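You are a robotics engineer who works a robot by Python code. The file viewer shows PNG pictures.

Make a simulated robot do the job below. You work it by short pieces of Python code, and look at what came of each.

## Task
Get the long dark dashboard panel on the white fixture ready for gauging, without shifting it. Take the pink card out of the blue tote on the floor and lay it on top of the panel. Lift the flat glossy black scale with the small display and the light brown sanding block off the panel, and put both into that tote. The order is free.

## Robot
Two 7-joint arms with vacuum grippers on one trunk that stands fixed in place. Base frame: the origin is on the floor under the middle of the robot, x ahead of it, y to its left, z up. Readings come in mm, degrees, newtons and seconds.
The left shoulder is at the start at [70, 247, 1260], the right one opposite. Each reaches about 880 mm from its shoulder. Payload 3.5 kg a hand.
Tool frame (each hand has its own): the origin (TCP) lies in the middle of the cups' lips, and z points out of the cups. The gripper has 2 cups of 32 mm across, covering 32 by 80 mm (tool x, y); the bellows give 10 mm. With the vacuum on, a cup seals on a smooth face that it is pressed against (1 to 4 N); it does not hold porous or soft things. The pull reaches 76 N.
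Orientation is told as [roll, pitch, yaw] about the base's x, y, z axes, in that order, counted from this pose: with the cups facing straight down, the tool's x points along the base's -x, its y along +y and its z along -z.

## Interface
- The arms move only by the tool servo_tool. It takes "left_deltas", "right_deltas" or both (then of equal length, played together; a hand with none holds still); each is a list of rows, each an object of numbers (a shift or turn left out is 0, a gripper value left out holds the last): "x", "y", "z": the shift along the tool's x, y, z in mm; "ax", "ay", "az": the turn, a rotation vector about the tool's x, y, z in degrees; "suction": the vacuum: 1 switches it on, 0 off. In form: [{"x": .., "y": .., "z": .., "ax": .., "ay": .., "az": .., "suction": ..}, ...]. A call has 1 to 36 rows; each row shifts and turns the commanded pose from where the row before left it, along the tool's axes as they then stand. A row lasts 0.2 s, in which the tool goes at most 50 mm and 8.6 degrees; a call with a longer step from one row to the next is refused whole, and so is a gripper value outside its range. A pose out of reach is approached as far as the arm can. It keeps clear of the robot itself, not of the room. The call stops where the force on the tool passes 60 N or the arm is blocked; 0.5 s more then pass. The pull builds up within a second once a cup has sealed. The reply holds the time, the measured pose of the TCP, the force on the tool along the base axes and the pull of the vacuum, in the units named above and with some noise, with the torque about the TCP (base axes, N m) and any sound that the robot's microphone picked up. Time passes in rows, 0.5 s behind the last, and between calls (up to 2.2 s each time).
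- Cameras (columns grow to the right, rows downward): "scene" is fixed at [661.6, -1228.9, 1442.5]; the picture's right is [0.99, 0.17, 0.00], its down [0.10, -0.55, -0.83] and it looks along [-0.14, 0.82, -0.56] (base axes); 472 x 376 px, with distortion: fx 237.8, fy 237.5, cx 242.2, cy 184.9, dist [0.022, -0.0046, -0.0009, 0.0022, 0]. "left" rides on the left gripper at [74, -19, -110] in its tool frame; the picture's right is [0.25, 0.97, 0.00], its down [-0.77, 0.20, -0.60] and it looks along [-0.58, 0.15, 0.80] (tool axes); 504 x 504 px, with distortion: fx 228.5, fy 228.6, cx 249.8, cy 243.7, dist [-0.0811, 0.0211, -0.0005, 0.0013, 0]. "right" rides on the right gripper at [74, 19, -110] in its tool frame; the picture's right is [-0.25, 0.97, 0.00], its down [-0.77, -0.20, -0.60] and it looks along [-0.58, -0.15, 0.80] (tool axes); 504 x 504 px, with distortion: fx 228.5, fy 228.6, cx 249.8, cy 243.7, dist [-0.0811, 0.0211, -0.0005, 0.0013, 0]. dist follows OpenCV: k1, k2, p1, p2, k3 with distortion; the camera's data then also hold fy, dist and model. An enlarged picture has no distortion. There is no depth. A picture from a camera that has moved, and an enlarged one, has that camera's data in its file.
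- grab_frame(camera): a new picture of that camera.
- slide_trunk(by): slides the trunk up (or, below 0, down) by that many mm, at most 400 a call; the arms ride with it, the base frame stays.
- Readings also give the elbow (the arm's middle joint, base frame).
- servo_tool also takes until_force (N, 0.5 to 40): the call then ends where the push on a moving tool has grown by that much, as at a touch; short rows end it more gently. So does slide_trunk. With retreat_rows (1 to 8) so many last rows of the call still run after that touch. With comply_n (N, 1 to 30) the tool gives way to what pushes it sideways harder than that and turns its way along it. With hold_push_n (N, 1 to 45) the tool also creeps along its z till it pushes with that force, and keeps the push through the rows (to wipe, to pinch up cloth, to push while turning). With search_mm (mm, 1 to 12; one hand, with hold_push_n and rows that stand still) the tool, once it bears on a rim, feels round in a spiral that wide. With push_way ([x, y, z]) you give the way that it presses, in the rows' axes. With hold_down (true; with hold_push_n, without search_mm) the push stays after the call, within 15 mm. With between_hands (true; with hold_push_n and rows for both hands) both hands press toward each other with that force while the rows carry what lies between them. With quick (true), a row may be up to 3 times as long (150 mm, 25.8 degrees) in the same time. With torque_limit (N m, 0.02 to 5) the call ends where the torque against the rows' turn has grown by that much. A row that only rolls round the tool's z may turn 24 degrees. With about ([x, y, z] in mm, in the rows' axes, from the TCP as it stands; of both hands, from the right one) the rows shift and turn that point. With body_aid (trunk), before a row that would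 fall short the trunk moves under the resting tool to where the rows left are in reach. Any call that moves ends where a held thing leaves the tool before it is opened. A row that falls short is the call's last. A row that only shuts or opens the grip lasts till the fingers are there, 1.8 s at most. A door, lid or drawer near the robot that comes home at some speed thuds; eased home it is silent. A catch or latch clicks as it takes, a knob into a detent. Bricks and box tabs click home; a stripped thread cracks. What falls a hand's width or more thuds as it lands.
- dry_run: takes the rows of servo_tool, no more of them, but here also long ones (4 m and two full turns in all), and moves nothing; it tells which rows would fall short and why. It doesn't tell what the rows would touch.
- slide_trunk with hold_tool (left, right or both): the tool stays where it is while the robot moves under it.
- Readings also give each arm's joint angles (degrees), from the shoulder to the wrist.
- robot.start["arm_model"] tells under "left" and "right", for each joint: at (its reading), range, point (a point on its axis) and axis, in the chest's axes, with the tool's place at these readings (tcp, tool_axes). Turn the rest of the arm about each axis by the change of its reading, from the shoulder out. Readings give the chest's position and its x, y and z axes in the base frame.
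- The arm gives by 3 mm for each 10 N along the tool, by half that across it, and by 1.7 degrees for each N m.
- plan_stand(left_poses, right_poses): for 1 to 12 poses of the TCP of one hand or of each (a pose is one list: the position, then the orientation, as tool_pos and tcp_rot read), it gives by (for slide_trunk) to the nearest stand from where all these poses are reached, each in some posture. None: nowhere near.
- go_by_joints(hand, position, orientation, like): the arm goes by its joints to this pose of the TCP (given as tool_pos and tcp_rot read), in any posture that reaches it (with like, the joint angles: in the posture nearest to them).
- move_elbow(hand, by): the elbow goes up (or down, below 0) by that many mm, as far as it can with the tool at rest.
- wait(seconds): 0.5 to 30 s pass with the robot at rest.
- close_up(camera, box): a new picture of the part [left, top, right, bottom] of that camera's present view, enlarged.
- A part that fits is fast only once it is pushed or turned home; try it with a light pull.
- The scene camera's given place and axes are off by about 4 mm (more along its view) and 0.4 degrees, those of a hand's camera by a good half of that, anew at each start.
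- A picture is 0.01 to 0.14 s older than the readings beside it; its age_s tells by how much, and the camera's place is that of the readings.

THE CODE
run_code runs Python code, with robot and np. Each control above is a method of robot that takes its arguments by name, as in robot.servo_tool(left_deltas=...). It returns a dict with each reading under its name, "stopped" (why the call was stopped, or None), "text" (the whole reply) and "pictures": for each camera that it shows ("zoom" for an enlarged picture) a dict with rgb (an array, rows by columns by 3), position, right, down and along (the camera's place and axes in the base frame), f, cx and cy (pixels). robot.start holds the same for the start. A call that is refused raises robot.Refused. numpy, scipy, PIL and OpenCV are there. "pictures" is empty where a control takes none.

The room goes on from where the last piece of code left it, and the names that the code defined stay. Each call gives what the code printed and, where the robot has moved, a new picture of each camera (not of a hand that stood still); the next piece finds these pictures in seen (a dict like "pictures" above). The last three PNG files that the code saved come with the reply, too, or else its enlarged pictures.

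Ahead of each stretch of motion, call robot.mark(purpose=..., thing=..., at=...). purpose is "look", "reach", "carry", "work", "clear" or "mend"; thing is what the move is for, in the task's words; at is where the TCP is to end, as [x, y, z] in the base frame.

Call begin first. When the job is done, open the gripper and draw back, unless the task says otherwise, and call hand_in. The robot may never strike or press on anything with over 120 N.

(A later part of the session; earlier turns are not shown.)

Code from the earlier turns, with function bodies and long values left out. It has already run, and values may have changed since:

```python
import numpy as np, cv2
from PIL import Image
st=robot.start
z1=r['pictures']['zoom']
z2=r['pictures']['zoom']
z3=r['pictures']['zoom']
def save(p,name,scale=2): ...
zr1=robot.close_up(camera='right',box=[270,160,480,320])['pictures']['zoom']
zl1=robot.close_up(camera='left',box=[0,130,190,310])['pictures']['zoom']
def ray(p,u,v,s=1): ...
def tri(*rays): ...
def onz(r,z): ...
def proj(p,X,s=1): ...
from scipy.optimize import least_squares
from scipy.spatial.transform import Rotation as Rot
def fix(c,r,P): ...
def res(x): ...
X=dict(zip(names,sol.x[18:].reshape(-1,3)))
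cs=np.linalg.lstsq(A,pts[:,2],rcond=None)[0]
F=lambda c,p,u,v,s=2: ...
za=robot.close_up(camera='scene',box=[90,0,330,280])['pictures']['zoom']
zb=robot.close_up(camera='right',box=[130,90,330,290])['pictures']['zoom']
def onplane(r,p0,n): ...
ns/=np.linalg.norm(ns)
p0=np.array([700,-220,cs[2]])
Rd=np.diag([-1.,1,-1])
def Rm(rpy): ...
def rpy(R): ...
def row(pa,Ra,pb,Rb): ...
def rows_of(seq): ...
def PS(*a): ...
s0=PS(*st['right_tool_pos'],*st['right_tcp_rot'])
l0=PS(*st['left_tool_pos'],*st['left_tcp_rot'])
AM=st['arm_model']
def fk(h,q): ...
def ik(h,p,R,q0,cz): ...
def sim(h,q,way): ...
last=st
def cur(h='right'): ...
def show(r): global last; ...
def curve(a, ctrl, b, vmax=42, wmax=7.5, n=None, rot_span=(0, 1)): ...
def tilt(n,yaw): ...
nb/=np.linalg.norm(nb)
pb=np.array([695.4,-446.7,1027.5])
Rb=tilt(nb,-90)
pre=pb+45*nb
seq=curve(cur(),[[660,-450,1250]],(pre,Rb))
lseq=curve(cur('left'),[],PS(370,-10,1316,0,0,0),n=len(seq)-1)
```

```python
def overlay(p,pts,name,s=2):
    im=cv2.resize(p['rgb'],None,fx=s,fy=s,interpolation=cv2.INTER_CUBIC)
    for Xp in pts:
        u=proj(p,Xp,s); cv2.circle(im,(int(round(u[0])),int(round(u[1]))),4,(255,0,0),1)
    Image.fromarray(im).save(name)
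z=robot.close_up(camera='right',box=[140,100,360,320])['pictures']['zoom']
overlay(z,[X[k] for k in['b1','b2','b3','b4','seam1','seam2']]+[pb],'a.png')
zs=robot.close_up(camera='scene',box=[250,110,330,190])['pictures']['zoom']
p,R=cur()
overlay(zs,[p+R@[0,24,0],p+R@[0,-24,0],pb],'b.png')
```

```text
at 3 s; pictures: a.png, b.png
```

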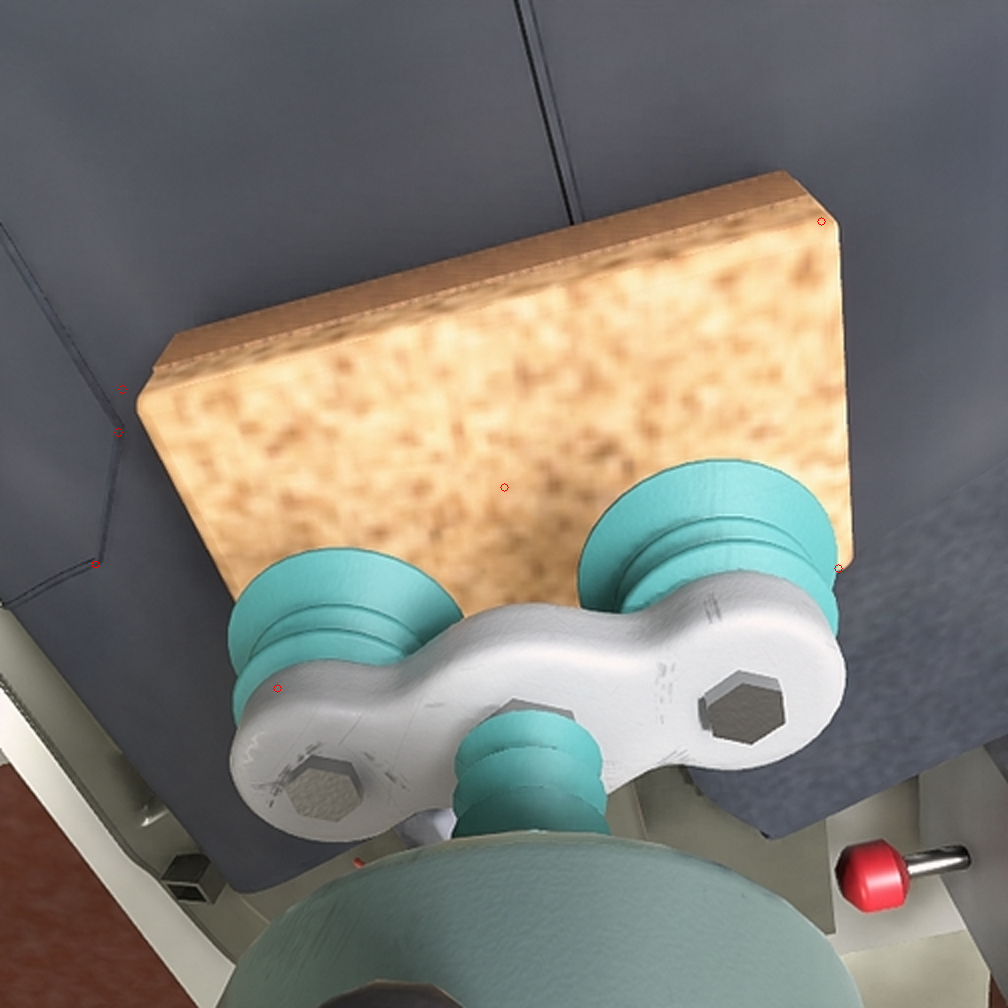

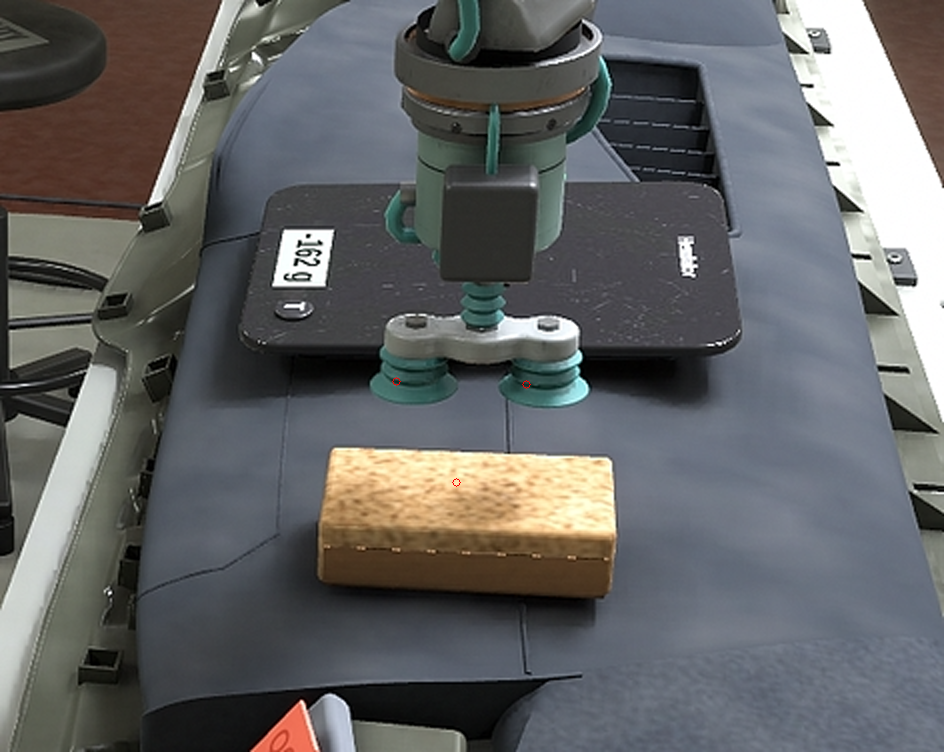

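```python
rows=[{'z':5,'y':0.2,'suction':1}]*7+[{'z':3}]*6
r=show(robot.servo_tool(right_deltas=rows,until_force=3))
print(r['text'])
```

```text
t 6.1 stop stopped in row 11 (right hand): the force on the tool changed by as much as was asked; the commanded pose now lies on the row's line, as far along as the tool got | pos [694.8, -445.6, 1031.2] rot [3.3, 0.2, -90.1] F [-1.0, 0.1, 0.3] M [0.05, -0.04, 0.0] pull 75.7 elbow [396.2, -358.0, 1363.5] q [112.9, 17.5, -4.5, 52.6, 2.6, -56.1, 70.0] chest [0.5, 0.3, 1259.6] | L [369.0, -9.8, 1316.7] [183.0, 236.7, 1600.5] []
clock: 6.1
left_tool_pos: [369.0, -9.8, 1316.7]
left_tcp_rot: [0.0, 0.0, 0.0]
left_contact_force: [-0.6, 0.9, 0.5]
left_moment: [0.01, 0.04, 0.0]
left_pull: 0.0
left_joint angles: [164.1, 2.7, 58.4, 104.8, 36.6, -64.5, 23.3]
left_elbow: [183.0, 236.7, 1600.5]
right_tool_pos: [694.8, -445.6, 1031.2]
right_tcp_rot: [3.3, 0.2, -90.1]
right_contact_force: [-1.0, 0.1, 0.3]
right_moment: [0.05, -0.04, 0.0]
right_pull: 75.7
right_joint angles: [112.9, 17.5, -4.5, 52.6, 2.6, -56.1, 70.0]
right_elbow: [396.2, -358.0, 1363.5]
right joints allow a turn about the tool's z of: [160.0, -300.0]
trunk travel left (down, up): [-756.0, 84.0]
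chest position: [0.5, 0.3, 1259.6]
chest axes: [[1.0, 0.0, 0.0001], [0.0, 1.0, -0.0003], [-0.0001, 0.0003, 1.0]]
stopped in row 11 (right hand): the force on the tool changed by as much as was asked; the commanded pose now lies on the row's line, as far along as the tool got
at 6 s; pictures: scene, right
```

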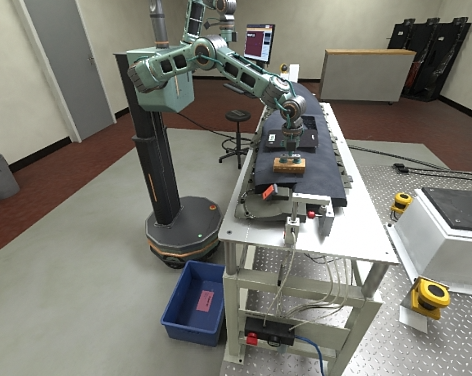

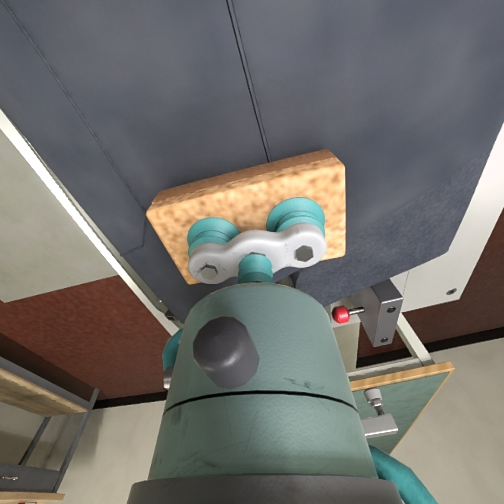

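```python
seq=curve(cur(),[[690,-446,1170],[280,-600,1170]],PS(280,-605,880,0,0,-90),rot_span=(0.1,0.8))
print(np.array([s[0] for s in seq]).round(0))
t=robot.dry_run(right_deltas=rows_of(seq))['text'];print(t)
if t.startswith('every'):
    robot.mark(purpose='carry',thing='light brown sanding block',at=[280,-605,35])
    r=show(robot.servo_tool(right_deltas=rows_of(seq)))
```

```text
[[ 695. -446. 1031.]
 [ 693. -446. 1043.]
 [ 682. -450. 1068.]
 [ 653. -461. 1095.]
 [ 617. -474. 1111.]
 [ 579. -488. 1119.]
 [ 540. -503. 1122.]
 [ 502. -518. 1119.]
 [ 463. -532. 1111.]
 [ 426. -546. 1099.]
 [ 391. -560. 1082.]
 [ 359. -572. 1059.]
 [ 331. -583. 1031.]
 [ 308. -592.  997.]
 [ 292. -599.  960.]
 [ 283. -603.  920.]
 [ 280. -605.  892.]
 [ 280. -605.  880.]]
every row is in reach
t 9.9 stop None | pos [280.8, -605.4, 880.3] rot [-0.1, 0.1, -89.9] F [0.1, -0.5, 0.5] M [-0.02, -0.01, 0.01] pull 75.0 elbow [242.8, -529.0, 1399.5] q [134.5, 49.5, -38.0, 107.8, -1.1, -9.3, 30.9] chest [0.5, 0.3, 1260.2] | L [369.0, -9.9, 1316.8] [183.0, 236.7, 1600.5] []
at 10 s; pictures: scene, right
```

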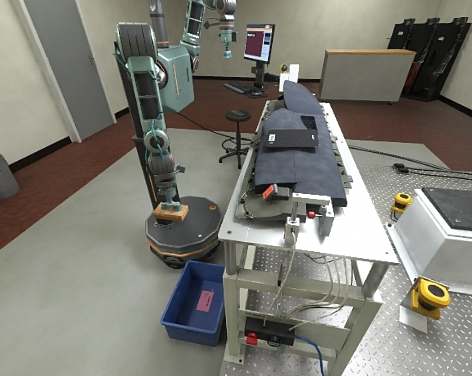

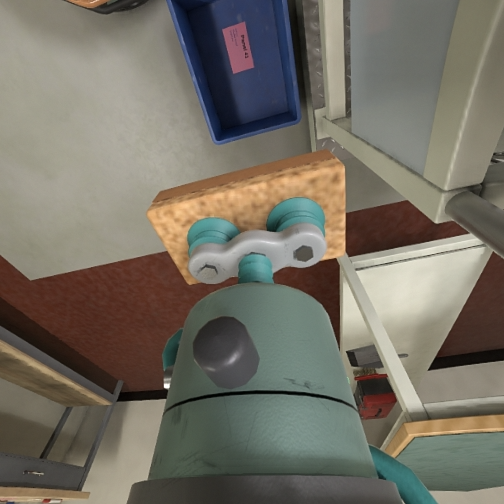

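```python
r=show(robot.slide_trunk(by=-400))
if not r['stopped']:
    r=show(robot.slide_trunk(by=-280))
```

```text
t 15.2 stop None | pos [280.3, -606.0, 482.8] rot [-0.1, 0.1, -89.9] F [0.2, -0.3, -0.5] M [0.0, -0.02, 0.02] pull 75.2 elbow [243.3, -528.5, 998.0] q [134.9, 49.3, -38.3, 108.1, -1.0, -9.4, 30.9] chest [0.4, 0.0, 860.0] | L [371.0, -8.7, 916.3] [184.1, 236.3, 1200.8] []
t 19.1 stop None | pos [281.0, -606.9, 202.7] rot [-0.1, 0.1, -89.9] F [0.2, 0.2, -1.0] M [-0.04, -0.02, 0.01] pull 75.0 elbow [246.4, -529.8, 717.5] q [134.6, 49.2, -38.3, 107.9, -1.3, -9.4, 30.9] chest [-1.0, -0.0, 579.9] | L [370.7, -9.0, 637.4] [181.0, 237.3, 921.7] []
at 19 s; pictures: scene, right, left
```

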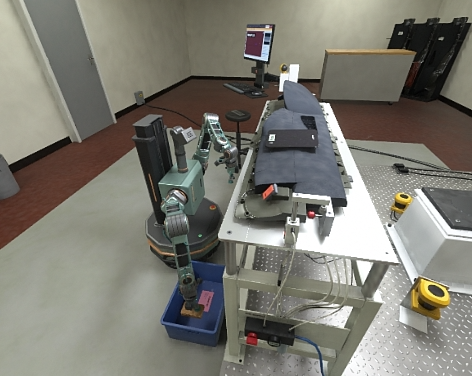

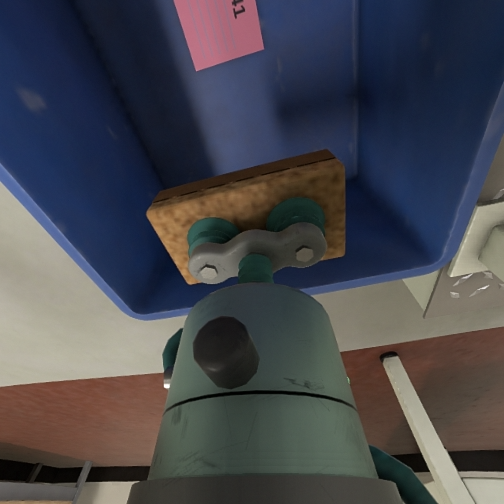

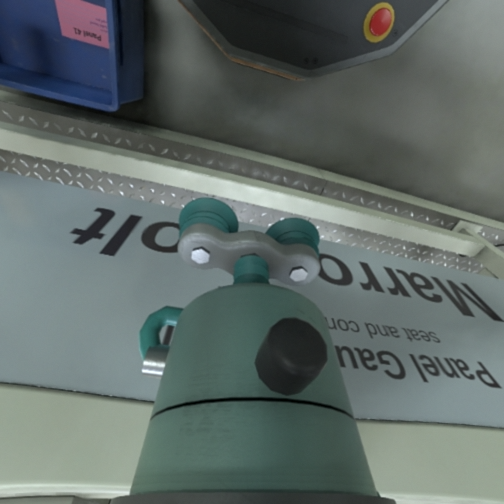

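```python
p=seen['right']
for a in [(196,70),(264,49)]: print('card',onz(ray(p,*a),4))
for a in [(138,313),(442,261),(350,279),(500,150),(20,180)]: print('rim',onz(ray(p,*a),172))
print('floor corner',onz(ray(p,357,175),4))
zs=robot.close_up(camera='scene',box=[145,240,255,360])['pictures']['zoom'];save(zs,'a.png')
print(robot.dry_run(right_deltas=rows_of([cur(),PS(280,-605,30,0,0,-90),PS(280,-605,80,0,0,-90),PS(279,-449,50,0,0,0),PS(279,-449,-2,0,0,0)]))['text'])
```

```text
card [ 245.   -508.08    4.  ]
card [ 321.8  -509.23    4.  ]
rim [ 139.37 -691.54  172.  ]
rim [ 429.86 -692.86  172.  ]
rim [ 350.73 -693.64  172.  ]
rim [ 443.2  -601.56  172.  ]
rim [ 137.1  -542.04  172.  ]
floor corner [ 418.42 -676.99    4.  ]
every row is in reach
at 19 s; pictures: scene, a.png
```

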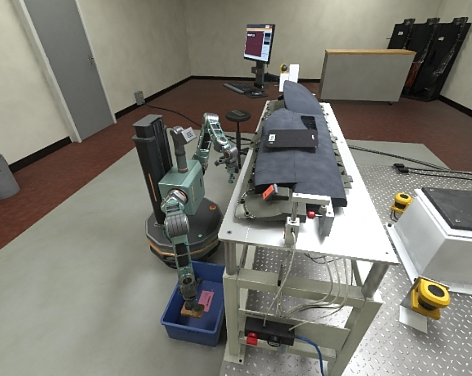

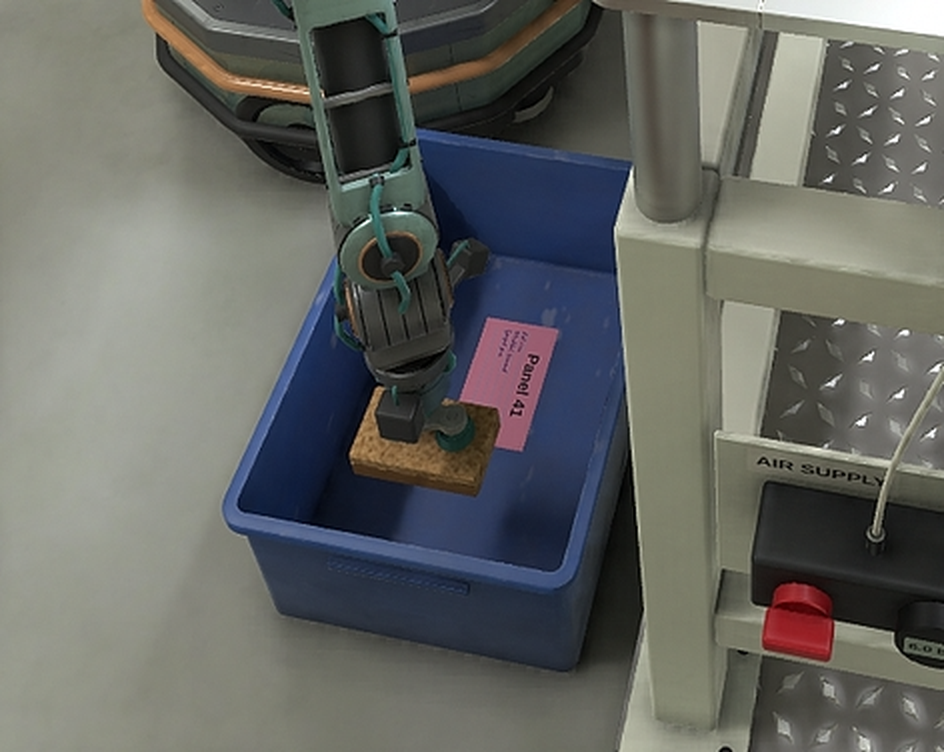

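```python
seq=curve(cur(),[],PS(282,-606,56,0,0,-90),vmax=35)
r=show(robot.servo_tool(right_deltas=rows_of(seq)))
if not r['stopped']:
    r=show(robot.servo_tool(right_deltas=[{'z':4}]*3+[{'z':3}]*7,until_force=3))
```

```text
t 21.0 stop None | pos [281.2, -607.2, 55.2] rot [0.2, -0.4, -89.8] F [-0.3, 0.4, -0.8] M [0.0, -0.02, 0.01] pull 75.2 elbow [256.3, -552.8, 574.8] q [98.2, 58.1, -8.7, 89.7, -1.9, -4.1, 31.5] chest [-1.0, 0.1, 579.9] | L [369.1, -8.5, 636.6] [182.5, 237.5, 921.2] []
t 23.1 stop stopped in row 8 (right hand): the force on the tool changed by as much as was asked; the commanded pose now lies on the row's line, as far along as the tool got | pos [281.5, -607.3, 34.4] rot [0.3, -0.3, -89.8] F [0.2, 0.4, -0.1] M [0.01, 0.0, 0.0] pull 75.9 elbow [260.8, -549.2, 554.5] q [91.3, 57.3, -4.2, 85.9, -3.1, -4.4, 32.9] chest [-1.0, -0.0, 579.9] | L [369.2, -8.5, 636.4] [182.2, 237.2, 919.9] []
at 23 s; pictures: scene, right
```

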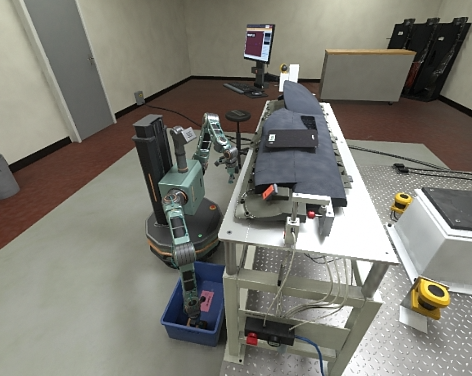

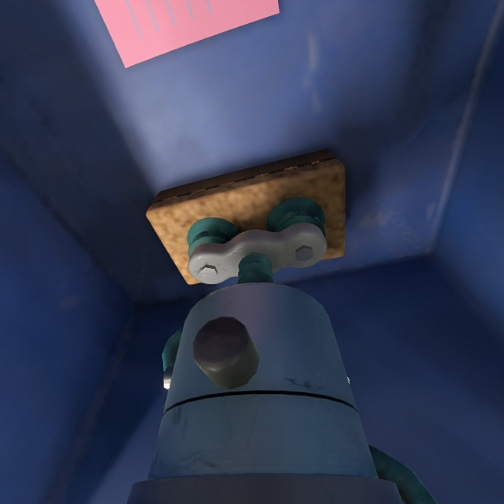

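```python
p=seen['right']
for a in [(126,67),(279,13)]: print('card',onz(ray(p,*a),4))
robot.mark(purpose='clear',thing='light brown sanding block',at=[281,-607,50])
r=show(robot.servo_tool(right_deltas=[{'suction':0},{},{'z':-4},{'z':-12}]))
if r['right_pull']<1:
    robot.mark(purpose='reach',thing='pink card',at=[282,-446,4])
    seq=curve(cur(),[[281,-590,105],[282,-446,105]],PS(282,-446,28,0,0,0),rot_span=(0.0,0.95),wmax=8.2)
    r=show(robot.servo_tool(right_deltas=rows_of(seq)))
```

```text
card [ 244.42 -509.53    4.  ]
card [ 322.32 -510.01    4.  ]
t 24.8 stop None | pos [283.0, -607.3, 47.7] rot [0.3, -0.3, -89.8] F [0.2, 0.5, -0.1] M [0.0, 0.0, -0.01] pull 0.0 elbow [257.7, -550.6, 567.0] q [95.8, 57.9, -7.0, 88.4, -2.2, -4.2, 32.0] chest [-0.9, -0.3, 579.9] | L [369.3, -8.8, 636.3] [182.2, 237.2, 919.9] []
t 27.8 stop None | pos [282.1, -443.8, 29.1] rot [0.1, 0.2, -0.4] F [0.1, -0.2, -0.6] M [-0.03, -0.01, 0.03] pull 0.0 elbow [375.9, -435.4, 540.0] q [88.3, 30.8, -11.5, 106.6, -12.8, 17.5, -34.2] chest [-0.9, -0.2, 579.9] | L [369.3, -8.8, 636.4] [182.2, 237.2, 919.9] []
at 28 s; pictures: scene, right
```

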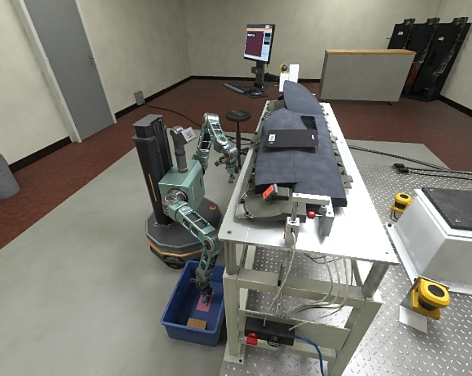

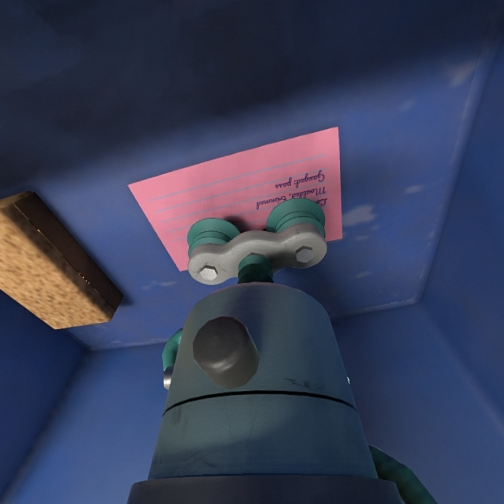

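```python
p=seen['right']
cc=np.array([onz(ray(p,*a),4.5) for a in [(128,185),(338,127),(342,238),(180,271)]]);print(cc,cc.mean(0))
for a in [(418,301),(88,350),(485,70)]: print('floor',onz(ray(p,*a),4))
r=show(robot.servo_tool(right_deltas=[{'z':4.5,'y':-0.5,'suction':1}]*4+[{'z':3}]*6,until_force=3))
```

```text
[[ 241.03 -512.61    4.5 ]
 [ 241.55 -382.17    4.5 ]
 [ 318.81 -382.57    4.5 ]
 [ 318.75 -512.59    4.5 ]] [ 280.04 -447.48    4.5 ]
floor [ 415.75 -310.56    4.  ]
floor [ 415.75 -689.69    4.  ]
floor [ 232.58 -308.97    4.  ]
t 29.9 stop stopped in row 8 (right hand): the force on the tool changed by as much as was asked; the commanded pose now lies on the row's line, as far along as the tool got | pos [280.4, -446.6, 5.4] rot [0.1, 0.2, -0.4] F [-0.4, -0.2, 0.8] M [0.0, -0.07, -0.01] pull 11.0 elbow [369.1, -433.9, 516.7] q [84.0, 30.7, -9.6, 102.2, -13.1, 17.0, -33.3] chest [-1.0, -0.1, 579.9] | L [369.2, -8.7, 636.4] [182.2, 237.2, 919.9] []
at 30 s; pictures: scene, right
```

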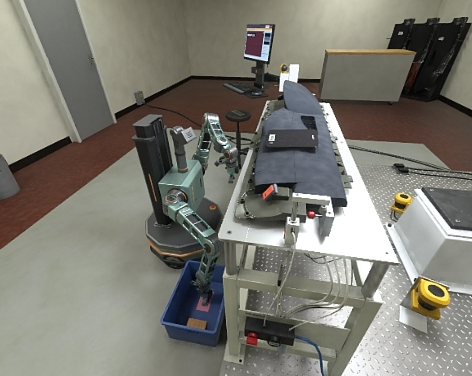

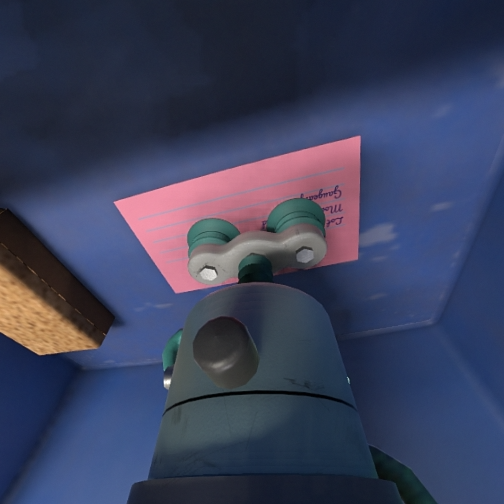

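```python
robot.mark(purpose='carry',thing='pink card',at=[695,-425,1002])
seq=curve(cur(),[],PS(290,-460,220,0,0,0),vmax=35)
r=show(robot.servo_tool(right_deltas=rows_of(seq)))
```

```text
t 32.0 stop None | pos [292.1, -459.1, 221.0] rot [0.0, 0.1, 0.2] F [-0.5, -0.9, 0.8] M [-0.03, -0.01, -0.01] pull 10.9 elbow [336.5, -422.4, 738.9] q [125.2, 26.5, -33.2, 129.7, -13.5, 7.4, -41.6] chest [-1.0, -0.1, 579.9] | L [369.2, -8.7, 636.4] [182.2, 237.2, 919.9] []
at 32 s; pictures: scene, right
```

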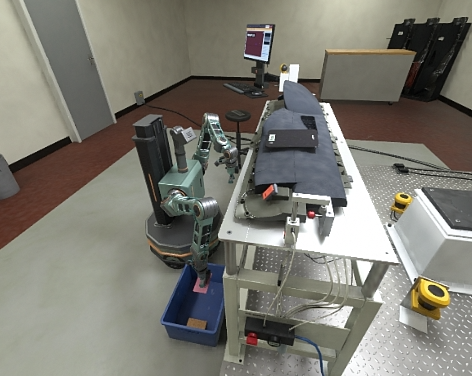

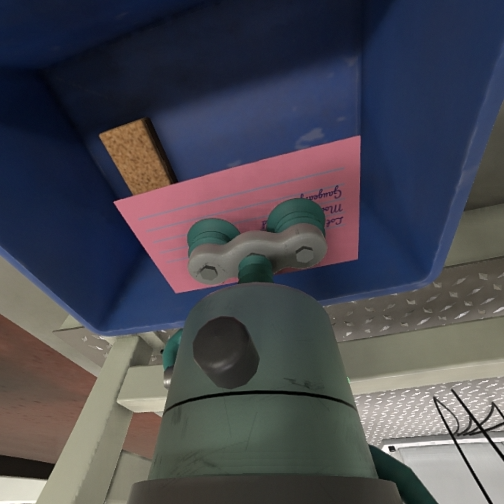

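```python
r=show(robot.slide_trunk(by=400))
if not r['stopped']:
    r=show(robot.slide_trunk(by=280))
pc=np.array([696,-438,1001.]); Rc=tilt(nb,0)
if not r['stopped'] and r['right_pull']>5:
    seq=curve(cur(),[[320,-470,1170],[680,-438,1160]],(pc+28*nb,Rc),vmax=40)
    print(np.array([s[0] for s in seq]).round(0))
    t=robot.dry_run(right_deltas=rows_of(seq))['text'];print(t)
    if t.startswith('every'):
        r=show(robot.servo_tool(right_deltas=rows_of(seq)))
```

```text
t 37.5 stop None | pos [291.9, -459.2, 620.2] rot [0.0, 0.1, 0.2] F [0.7, 1.0, -0.7] M [-0.02, -0.02, -0.01] pull 11.4 elbow [338.3, -421.4, 1137.8] q [125.1, 26.5, -33.1, 129.6, -13.4, 7.4, -41.5] chest [-0.0, -0.8, 979.6] | L [370.2, -10.1, 1035.9] [183.8, 236.2, 1318.6] []
t 41.5 stop None | pos [291.2, -459.7, 899.3] rot [0.0, 0.1, 0.2] F [0.1, 0.0, 0.7] M [-0.01, 0.05, 0.01] pull 11.6 elbow [341.9, -422.3, 1419.5] q [125.0, 26.6, -33.1, 129.6, -13.5, 7.5, -41.6] chest [0.9, -0.7, 1261.4] | L [369.1, -9.0, 1315.3] [182.8, 237.4, 1603.0] []
[[ 291. -460.  899.]
 [ 292. -460.  910.]
 [ 297. -461.  935.]
 [ 308. -462.  971.]
 [ 325. -462. 1004.]
 [ 347. -461. 1034.]
 [ 374. -460. 1061.]
 [ 405. -459. 1082.]
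 [ 438. -457. 1098.]
 [ 474. -454. 1110.]
 [ 511. -452. 1116.]
 [ 548. -449. 1118.]
 [ 586. -446. 1115.]
 [ 622. -443. 1105.]
 [ 655. -441. 1088.]
 [ 682. -439. 1062.]
 [ 692. -438. 1039.]
 [ 694. -438. 1029.]]
every row is in reach
t 45.2 stop None | pos [692.7, -439.3, 1029.3] rot [-0.3, -3.6, 0.1] F [0.2, -0.7, 0.1] M [-0.04, 0.02, -0.01] pull 11.5 elbow [398.8, -344.0, 1368.3] q [113.4, 14.7, -12.4, 54.6, -11.2, -54.1, -8.8] chest [1.1, -0.8, 1261.5] | L [369.3, -9.0, 1315.8] [182.8, 237.4, 1603.0] []
at 45 s; pictures: scene, right, left
```

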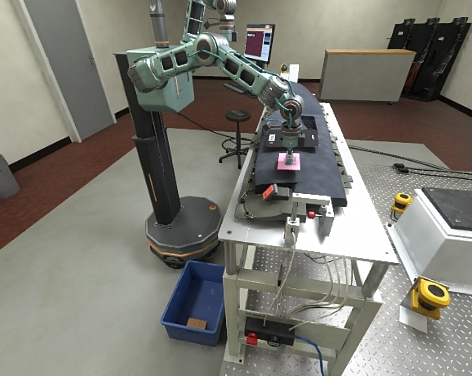

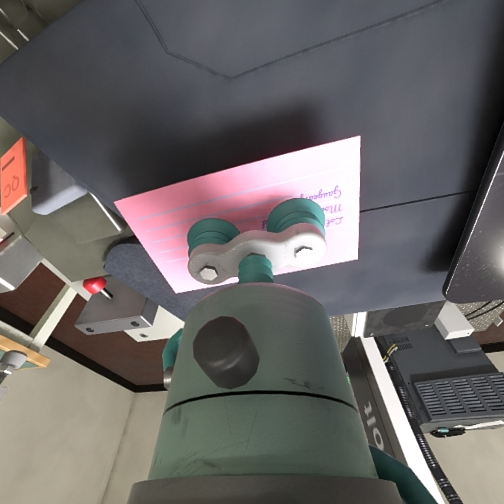

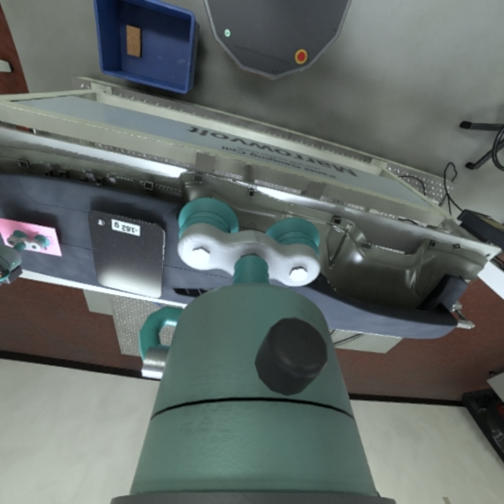

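```python
r=show(robot.servo_tool(right_deltas=[{'z':4.5,'y':0.8}]*4+[{'z':2.5}]*8,until_force=2.5))
```

```text
t 47.4 stop stopped in row 9 (right hand): the force on the tool changed by as much as was asked; the commanded pose now lies on the row's line, as far along as the tool got | pos [696.6, -433.8, 1006.1] rot [-0.3, -3.6, 0.1] F [1.2, -0.5, 1.0] M [0.04, 0.01, -0.02] pull 11.0 elbow [402.2, -342.8, 1351.1] q [110.3, 14.7, -11.4, 52.8, -11.0, -52.9, -8.5] chest [1.0, -0.7, 1261.4] | L [369.4, -9.0, 1315.6] [182.5, 235.3, 1603.7] []
at 47 s; pictures: scene, right
```

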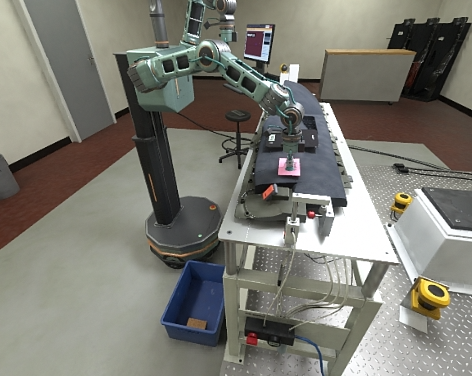

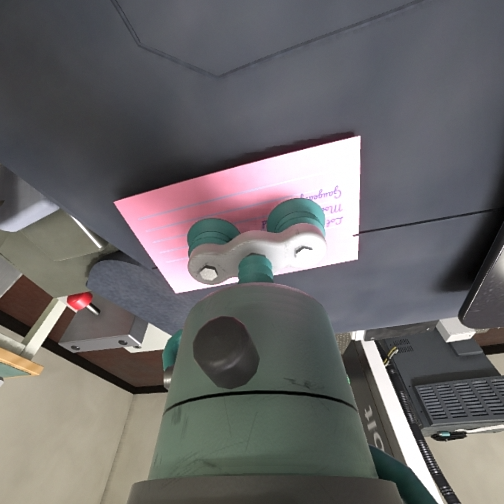

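```python
robot.mark(purpose='clear',thing='pink card',at=[696,-434,1022])
r=show(robot.servo_tool(right_deltas=[{'suction':0},{},{'z':-4},{'z':-12}]))
ps=np.array([699.,-220,1031]); Rs=tilt(ns,0)
if r['right_pull']<1:
    robot.mark(purpose='reach',thing='flat glossy black scale',at=[699,-220,1031])
    seq=curve(cur(),[[694,-420,1120],ps+100*ns],(ps+32*ns,Rs),vmax=40)
    print(np.array([s[0] for s in seq]).round(0))
    r=show(robot.servo_tool(right_deltas=rows_of(seq)))
```

```text
t 49.1 stop None | pos [693.2, -433.9, 1022.8] rot [-0.3, -3.6, 0.1] F [0.1, -1.0, 0.3] M [0.03, 0.02, 0.01] pull 0.0 elbow [400.8, -341.6, 1363.4] q [112.8, 14.4, -12.0, 54.7, -11.0, -53.4, -8.6] chest [0.7, -0.5, 1261.4] | L [369.1, -8.9, 1315.7] [182.5, 235.3, 1603.7] []
[[ 693. -434. 1023.]
 [ 693. -432. 1033.]
 [ 693. -420. 1057.]
 [ 693. -392. 1082.]
 [ 693. -357. 1098.]
 [ 693. -319. 1105.]
 [ 694. -280. 1104.]
 [ 695. -244. 1092.]
 [ 696. -227. 1073.]
 [ 697. -224. 1063.]]
t 51.4 stop None | pos [700.5, -220.3, 1063.8] rot [7.1, -4.1, -0.5] F [0.1, -0.1, -0.1] M [0.0, 0.01, 0.0] pull 0.0 elbow [393.9, -256.2, 1413.6] q [120.4, 1.9, 2.0, 64.7, -7.1, -51.4, 5.3] chest [0.9, -0.7, 1261.5] | L [369.2, -9.1, 1315.7] [182.5, 235.3, 1603.7] []
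at 51 s; pictures: scene, right
```

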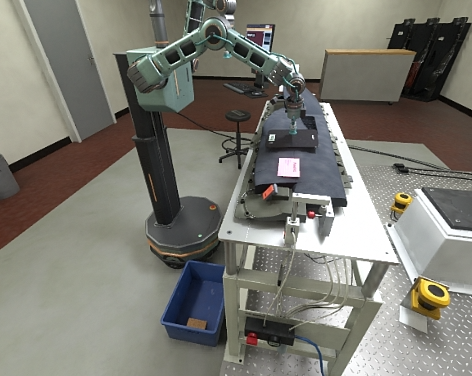

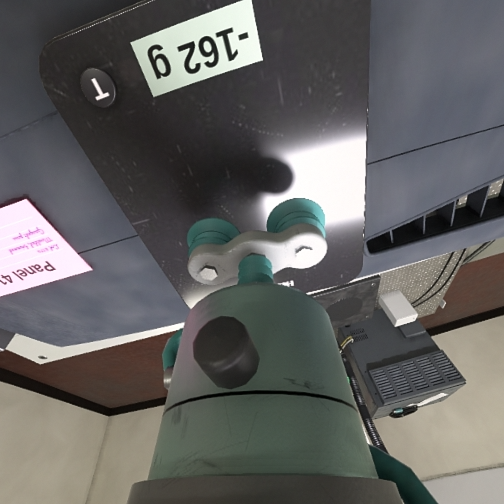

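```python
p=seen['right']; pp,R=cur()
for a in [(98,88),(130,42),(262,61),(60,110),(170,280),(370,20),(364,240),(100,17),(320,289)]:
    Q=onplane(ray(p,*a),ps,ns); print(a,Q,R.T@(Q-pp))
r=show(robot.servo_tool(right_deltas=[{'z':4.5,'y':-0.7,'x':0.6,'suction':1}]*5+[{'z':3}]*7,until_force=3))
```

```text
(98, 88) [ 612.99 -274.65 1018.21] [ 90.07 -59.54  32.13]
(130, 42) [ 600.97 -247.83 1020.55] [102.12 -32.63  32.25]
(262, 61) [ 625.62 -188.26 1029.47] [77.41 27.58 32.52]
(60, 110) [ 615.66 -302.2  1015.11] [ 87.39 -87.26  32.01]
(170, 280) [ 755.95 -303.25 1025.17] [-53.27 -87.09  32.03]
(370, 20) [ 622.46 -135.98 1035.5 ] [80.6  80.2  32.76]
(364, 240) [ 754.47 -136.7  1045.  ] [-51.76  80.64  32.78]
(100, 17) [ 589.24 -256.4  1018.67] [113.89 -41.37  32.21]
(320, 289) [ 802.9  -174.96 1043.93] [-100.32   42.53   32.61]
t 53.6 stop stopped in row 9 (right hand): the force on the tool changed by as much as was asked; the commanded pose now lies on the row's line, as far along as the tool got | pos [699.6, -223.1, 1031.6] rot [7.0, -4.1, -0.5] F [-0.6, 0.3, -0.2] M [-0.06, -0.03, -0.01] pull 75.4 elbow [402.1, -258.8, 1396.7] q [117.5, 1.9, 1.7, 64.8, -7.1, -48.4, 4.8] chest [1.1, -1.5, 1260.3] | L [370.2, -8.9, 1316.1] [182.5, 235.3, 1603.7] []
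at 54 s; pictures: scene, right
```

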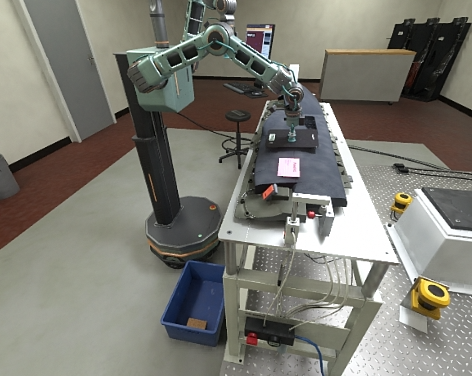

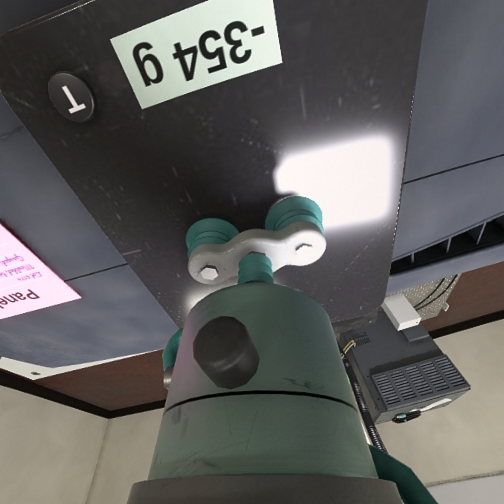

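```python
pp,R=cur()
seq=curve(cur(),[pp+150*ns,[520,-340,1200],[265,-455,1200]],PS(281,-445,905,0,0,0),vmax=36,rot_span=(0.1,0.7))
print(np.array([s[0] for s in seq]).round(0))
t=robot.dry_run(right_deltas=rows_of(seq))['text'];print(t)
if t.startswith('every'):
    robot.mark(purpose='carry',thing='flat glossy black scale',at=[281,-445,28])
    r=show(robot.servo_tool(right_deltas=rows_of(seq)))
```

```text
[[ 700. -223. 1032.]
 [ 699. -224. 1041.]
 [ 694. -229. 1064.]
 [ 680. -239. 1095.]
 [ 659. -253. 1120.]
 [ 633. -268. 1138.]
 [ 605. -284. 1152.]
 [ 575. -301. 1160.]
 [ 544. -317. 1165.]
 [ 513. -334. 1167.]
 [ 482. -350. 1165.]
 [ 451. -365. 1160.]
 [ 420. -381. 1151.]
 [ 391. -395. 1138.]
 [ 363. -408. 1120.]
 [ 339. -420. 1098.]
 [ 318. -430. 1072.]
 [ 301. -437. 1041.]
 [ 290. -442. 1008.]
 [ 283. -445.  974.]
 [ 281. -446.  939.]
 [ 281. -445.  915.]
 [ 281. -445.  905.]]
every row is in reach
t 58.5 stop None | pos [279.5, -445.8, 907.9] rot [-0.1, 0.1, 0.2] F [-0.8, 1.0, -3.9] M [-0.07, -0.02, -0.02] pull 75.7 elbow [316.2, -442.7, 1432.1] q [130.1, 31.1, -30.0, 133.2, -5.4, 9.6, -42.9] chest [0.6, -1.3, 1260.4] | L [369.8, -8.7, 1316.2] [182.5, 235.3, 1603.7] []
at 58 s; pictures: scene, right
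```

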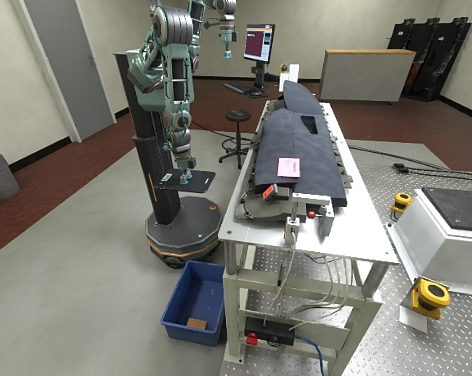

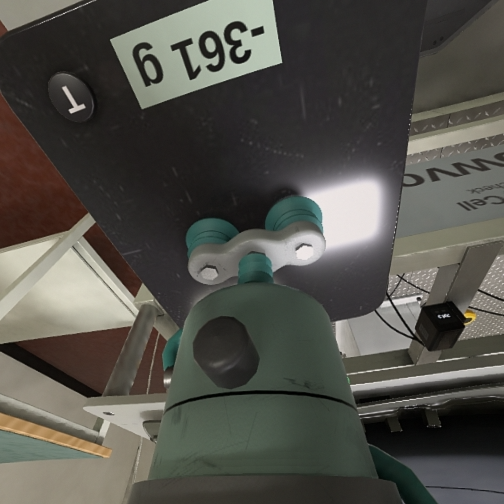

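```python
p=seen['right']; pp,R=cur()
for a in [(60,8),(20,90),(170,310),(424,10),(388,280),(350,318)]:
    Q=onplane(ray(p,*a),pp,R[:,2]); print(a,Q-pp)
r=show(robot.slide_trunk(by=-400))
if not r['stopped']:
    r=show(robot.slide_trunk(by=-280))
zs=robot.close_up(camera='scene',box=[145,240,255,360])['pictures']['zoom'];save(zs,'a.png')
zl=robot.close_up(camera='left',box=[0,0,160,130])['pictures']['zoom'];save(zl,'b.png')
```

```text
(60, 8) [-110.88  -40.79    0.26]
(20, 90) [-95.57 -75.52   0.3 ]
(170, 310) [ 56.   -79.62   0.04]
(424, 10) [-77.62  84.76  -0.01]
(388, 280) [64.5  85.69 -0.26]
(350, 318) [104.11  59.47  -0.29]
t 63.9 stop None | pos [280.6, -447.5, 508.6] rot [-0.1, 0.1, 0.2] F [-0.2, 1.1, -4.6] M [-0.06, -0.03, -0.01] pull 75.2 elbow [316.4, -445.9, 1035.9] q [130.3, 31.2, -30.1, 133.3, -5.3, 9.4, -42.9] chest [0.4, -0.1, 860.3] | L [370.7, -9.8, 917.2] [185.4, 237.2, 1199.0] []
t 67.8 stop None | pos [279.4, -446.4, 228.6] rot [-0.1, 0.1, 0.2] F [0.4, 0.7, -4.8] M [-0.02, 0.0, -0.01] pull 75.4 elbow [315.8, -441.7, 751.6] q [130.2, 31.1, -30.1, 133.3, -5.4, 9.5, -43.0] chest [0.4, 0.6, 580.9] | L [370.8, -10.1, 637.1] [184.3, 237.9, 922.2] []
at 68 s; pictures: scene, right, left, a.png, b.png
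```

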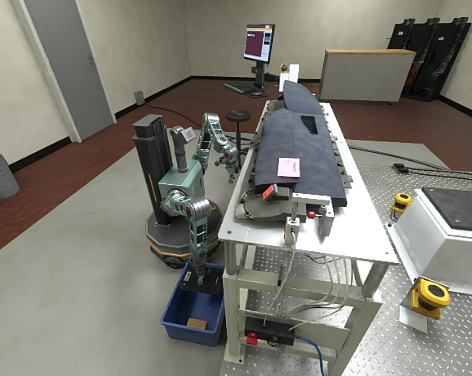

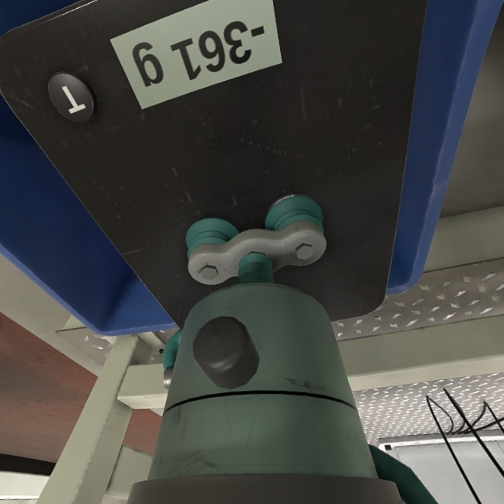

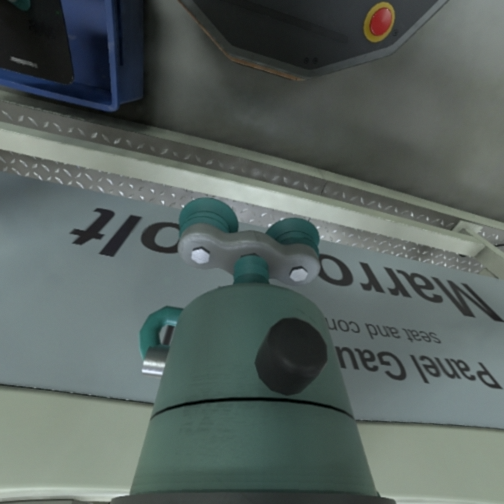

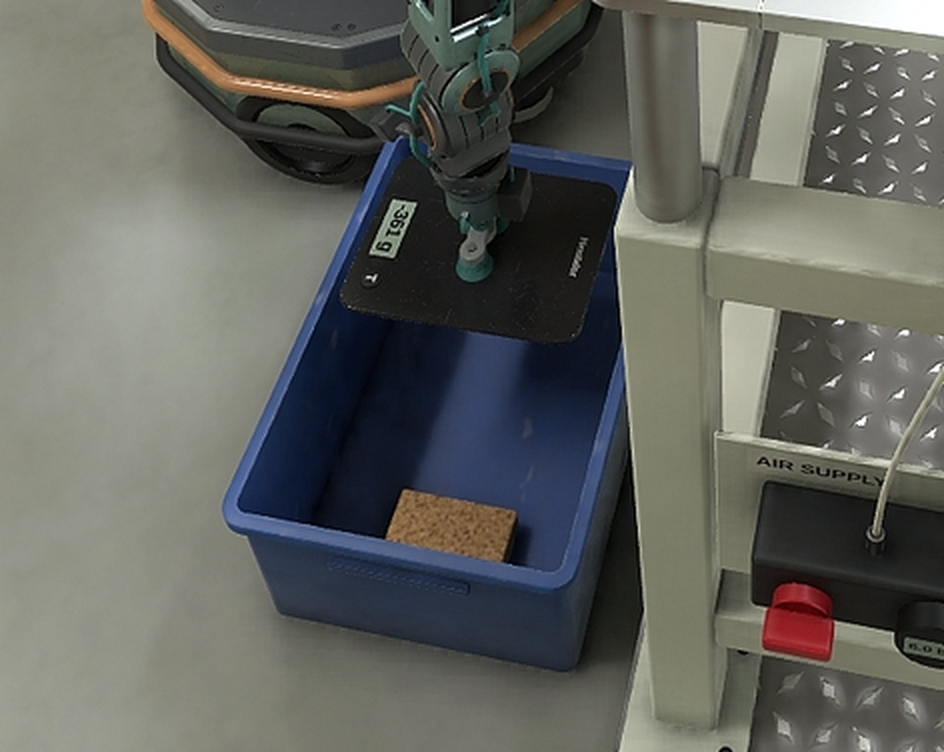

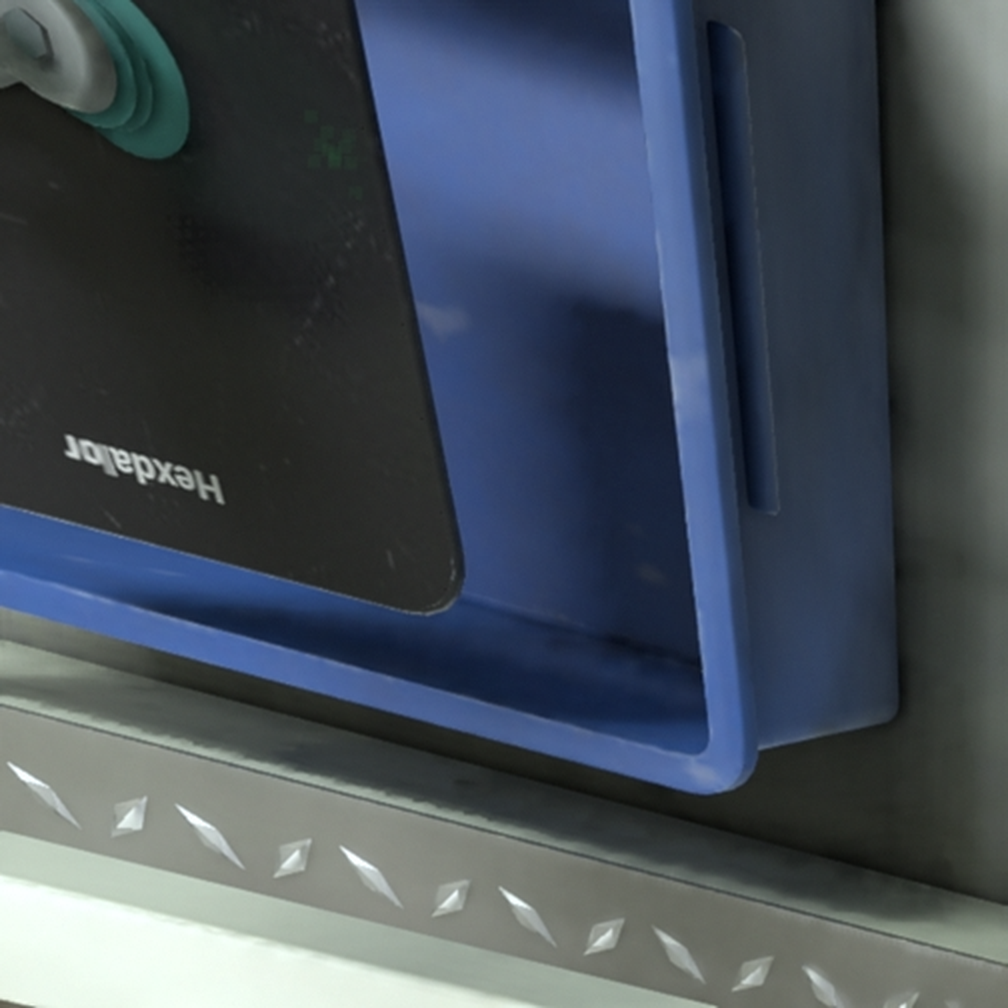

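```python
seq=curve(cur(),[],PS(281,-447,46,0,0,0),vmax=28)
r=show(robot.servo_tool(right_deltas=rows_of(seq)))
if not r['stopped']:
    r=show(robot.servo_tool(right_deltas=[{'z':4}]*3+[{'z':3}]*8,until_force=5.5))
```

```text
t 70.1 stop None | pos [282.1, -444.8, 44.6] rot [-0.1, 0.1, 0.2] F [0.0, -0.4, -4.6] M [-0.06, 0.0, -0.02] pull 75.2 elbow [354.9, -461.3, 560.2] q [92.1, 36.1, -8.5, 109.0, -7.5, 17.2, -38.7] chest [0.4, 0.6, 580.9] | L [370.7, -10.1, 636.6] [184.3, 237.9, 922.2] []
t 72.1 stop stopped in row 8 (right hand): the force on the tool changed by as much as was asked; the commanded pose now lies on the row's line, as far along as the tool got | pos [281.8, -445.5, 25.8] rot [0.0, 0.1, 0.2] F [0.0, -0.6, -4.5] M [-0.04, -0.01, -0.02] pull 75.7 elbow [356.6, -458.3, 543.2] q [88.3, 35.8, -6.7, 105.6, -7.9, 16.7, -38.0] chest [0.4, 0.6, 580.9] | L [369.7, -9.6, 635.8] [184.3, 237.9, 922.2] []
at 72 s; pictures: scene, right
```

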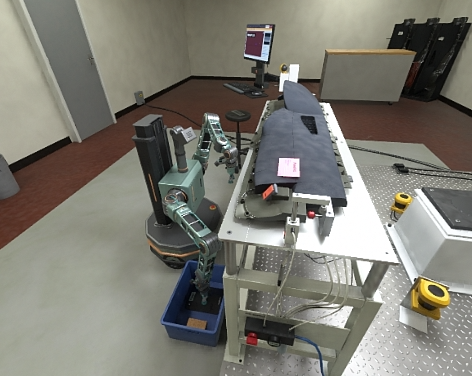

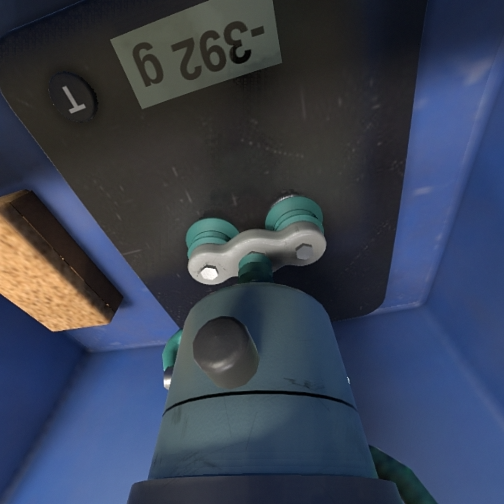

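```python
r=show(robot.servo_tool(right_deltas=[{'z':1.5}]))
robot.mark(purpose='clear',thing='flat glossy black scale',at=[290,-480,340])
pp,R=cur()
seq=curve((pp+[0,0,4],R),[[282,-446,220]],PS(290,-480,340,0,0,0),vmax=40)
rows=[{'suction':0},{},{'z':-4}]+rows_of(seq)
t=robot.dry_run(right_deltas=rows)['text'];print(t)
if t.startswith('every') and r['right_contact_force'][2]>-3:
    r=show(robot.servo_tool(right_deltas=rows)); print(r['text'])
```

```text
t 72.6 stop None | pos [282.4, -445.9, 24.5] rot [0.4, 0.0, 0.1] F [-0.4, -0.5, -0.5] M [0.15, 0.15, 0.24] pull 75.7 elbow [355.4, -459.2, 541.8] q [88.2, 36.0, -6.7, 105.3, -8.3, 16.3, -38.2] chest [0.3, 0.7, 581.0] | L [369.6, -9.5, 635.8] [184.3, 237.9, 922.2] []
every row is in reach
t 76.3 stop None | pos [288.7, -477.5, 341.8] rot [0.0, 0.1, -0.1] F [0.5, -0.2, -0.2] M [0.0, 0.0, 0.0] pull 0.1 elbow [247.9, -396.7, 855.1] q [150.7, 21.2, -43.4, 135.0, -6.2, -9.8, -45.9] chest [0.4, 0.6, 580.9] | L [369.7, -9.6, 635.7] [184.3, 237.9, 922.2] []
clock: 76.3
left_tool_pos: [369.7, -9.6, 635.7]
left_tcp_rot: [0.0, 0.0, 0.0]
left_contact_force: [0.6, -0.1, 0.5]
left_moment: [-0.01, -0.01, 0.02]
left_pull: 0.1
left_joint angles: [164.0, 2.8, 58.4, 104.9, 36.7, -64.3, 23.2]
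left_elbow: [184.3, 237.9, 922.2]
right_tool_pos: [288.7, -477.5, 341.8]
right_tcp_rot: [0.0, 0.1, -0.1]
right_contact_force: [0.5, -0.2, -0.2]
right_moment: [0.0, 0.0, 0.0]
right_pull: 0.1
right_joint angles: [150.7, 21.2, -43.4, 135.0, -6.2, -9.8, -45.9]
right_elbow: [247.9, -396.7, 855.1]
right joints allow a turn about the tool's z of: [220.0, -120.0]
trunk travel left (down, up): [-77.0, 763.0]
chest position: [0.4, 0.6, 580.9]
chest axes: [[1.0, 0.0, -0.0001], [0.0, 1.0, 0.0001], [0.0001, -0.0001, 1.0]]
at 76 s; pictures: scene, right
```

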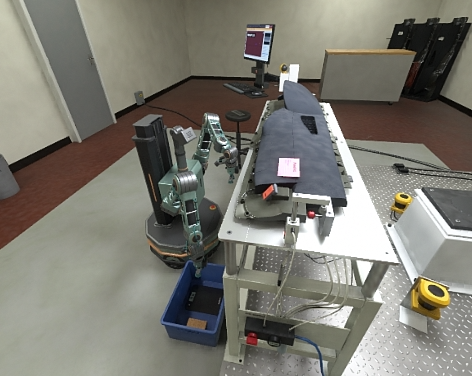

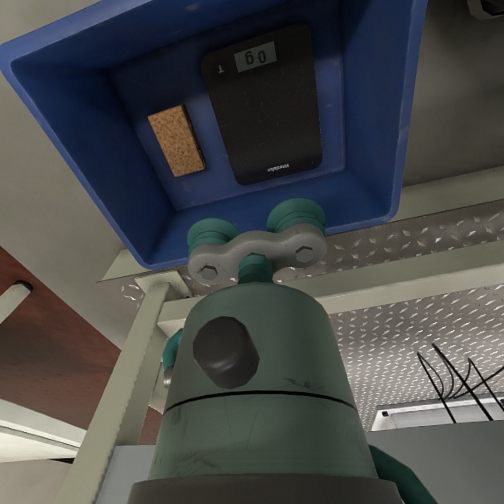

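```python
e1=robot.close_up(camera='scene',box=[220,80,380,240])['pictures']['zoom']
e2=robot.close_up(camera='scene',box=[145,250,255,360])['pictures']['zoom']
save(e1,'a.png')
save({'rgb':np.hstack([cv2.absdiff(e1['rgb'],z1['rgb']),cv2.absdiff(e2['rgb'],z2['rgb'])])},'b.png')
```

```text
at 76 s; pictures: a.png, b.png
```

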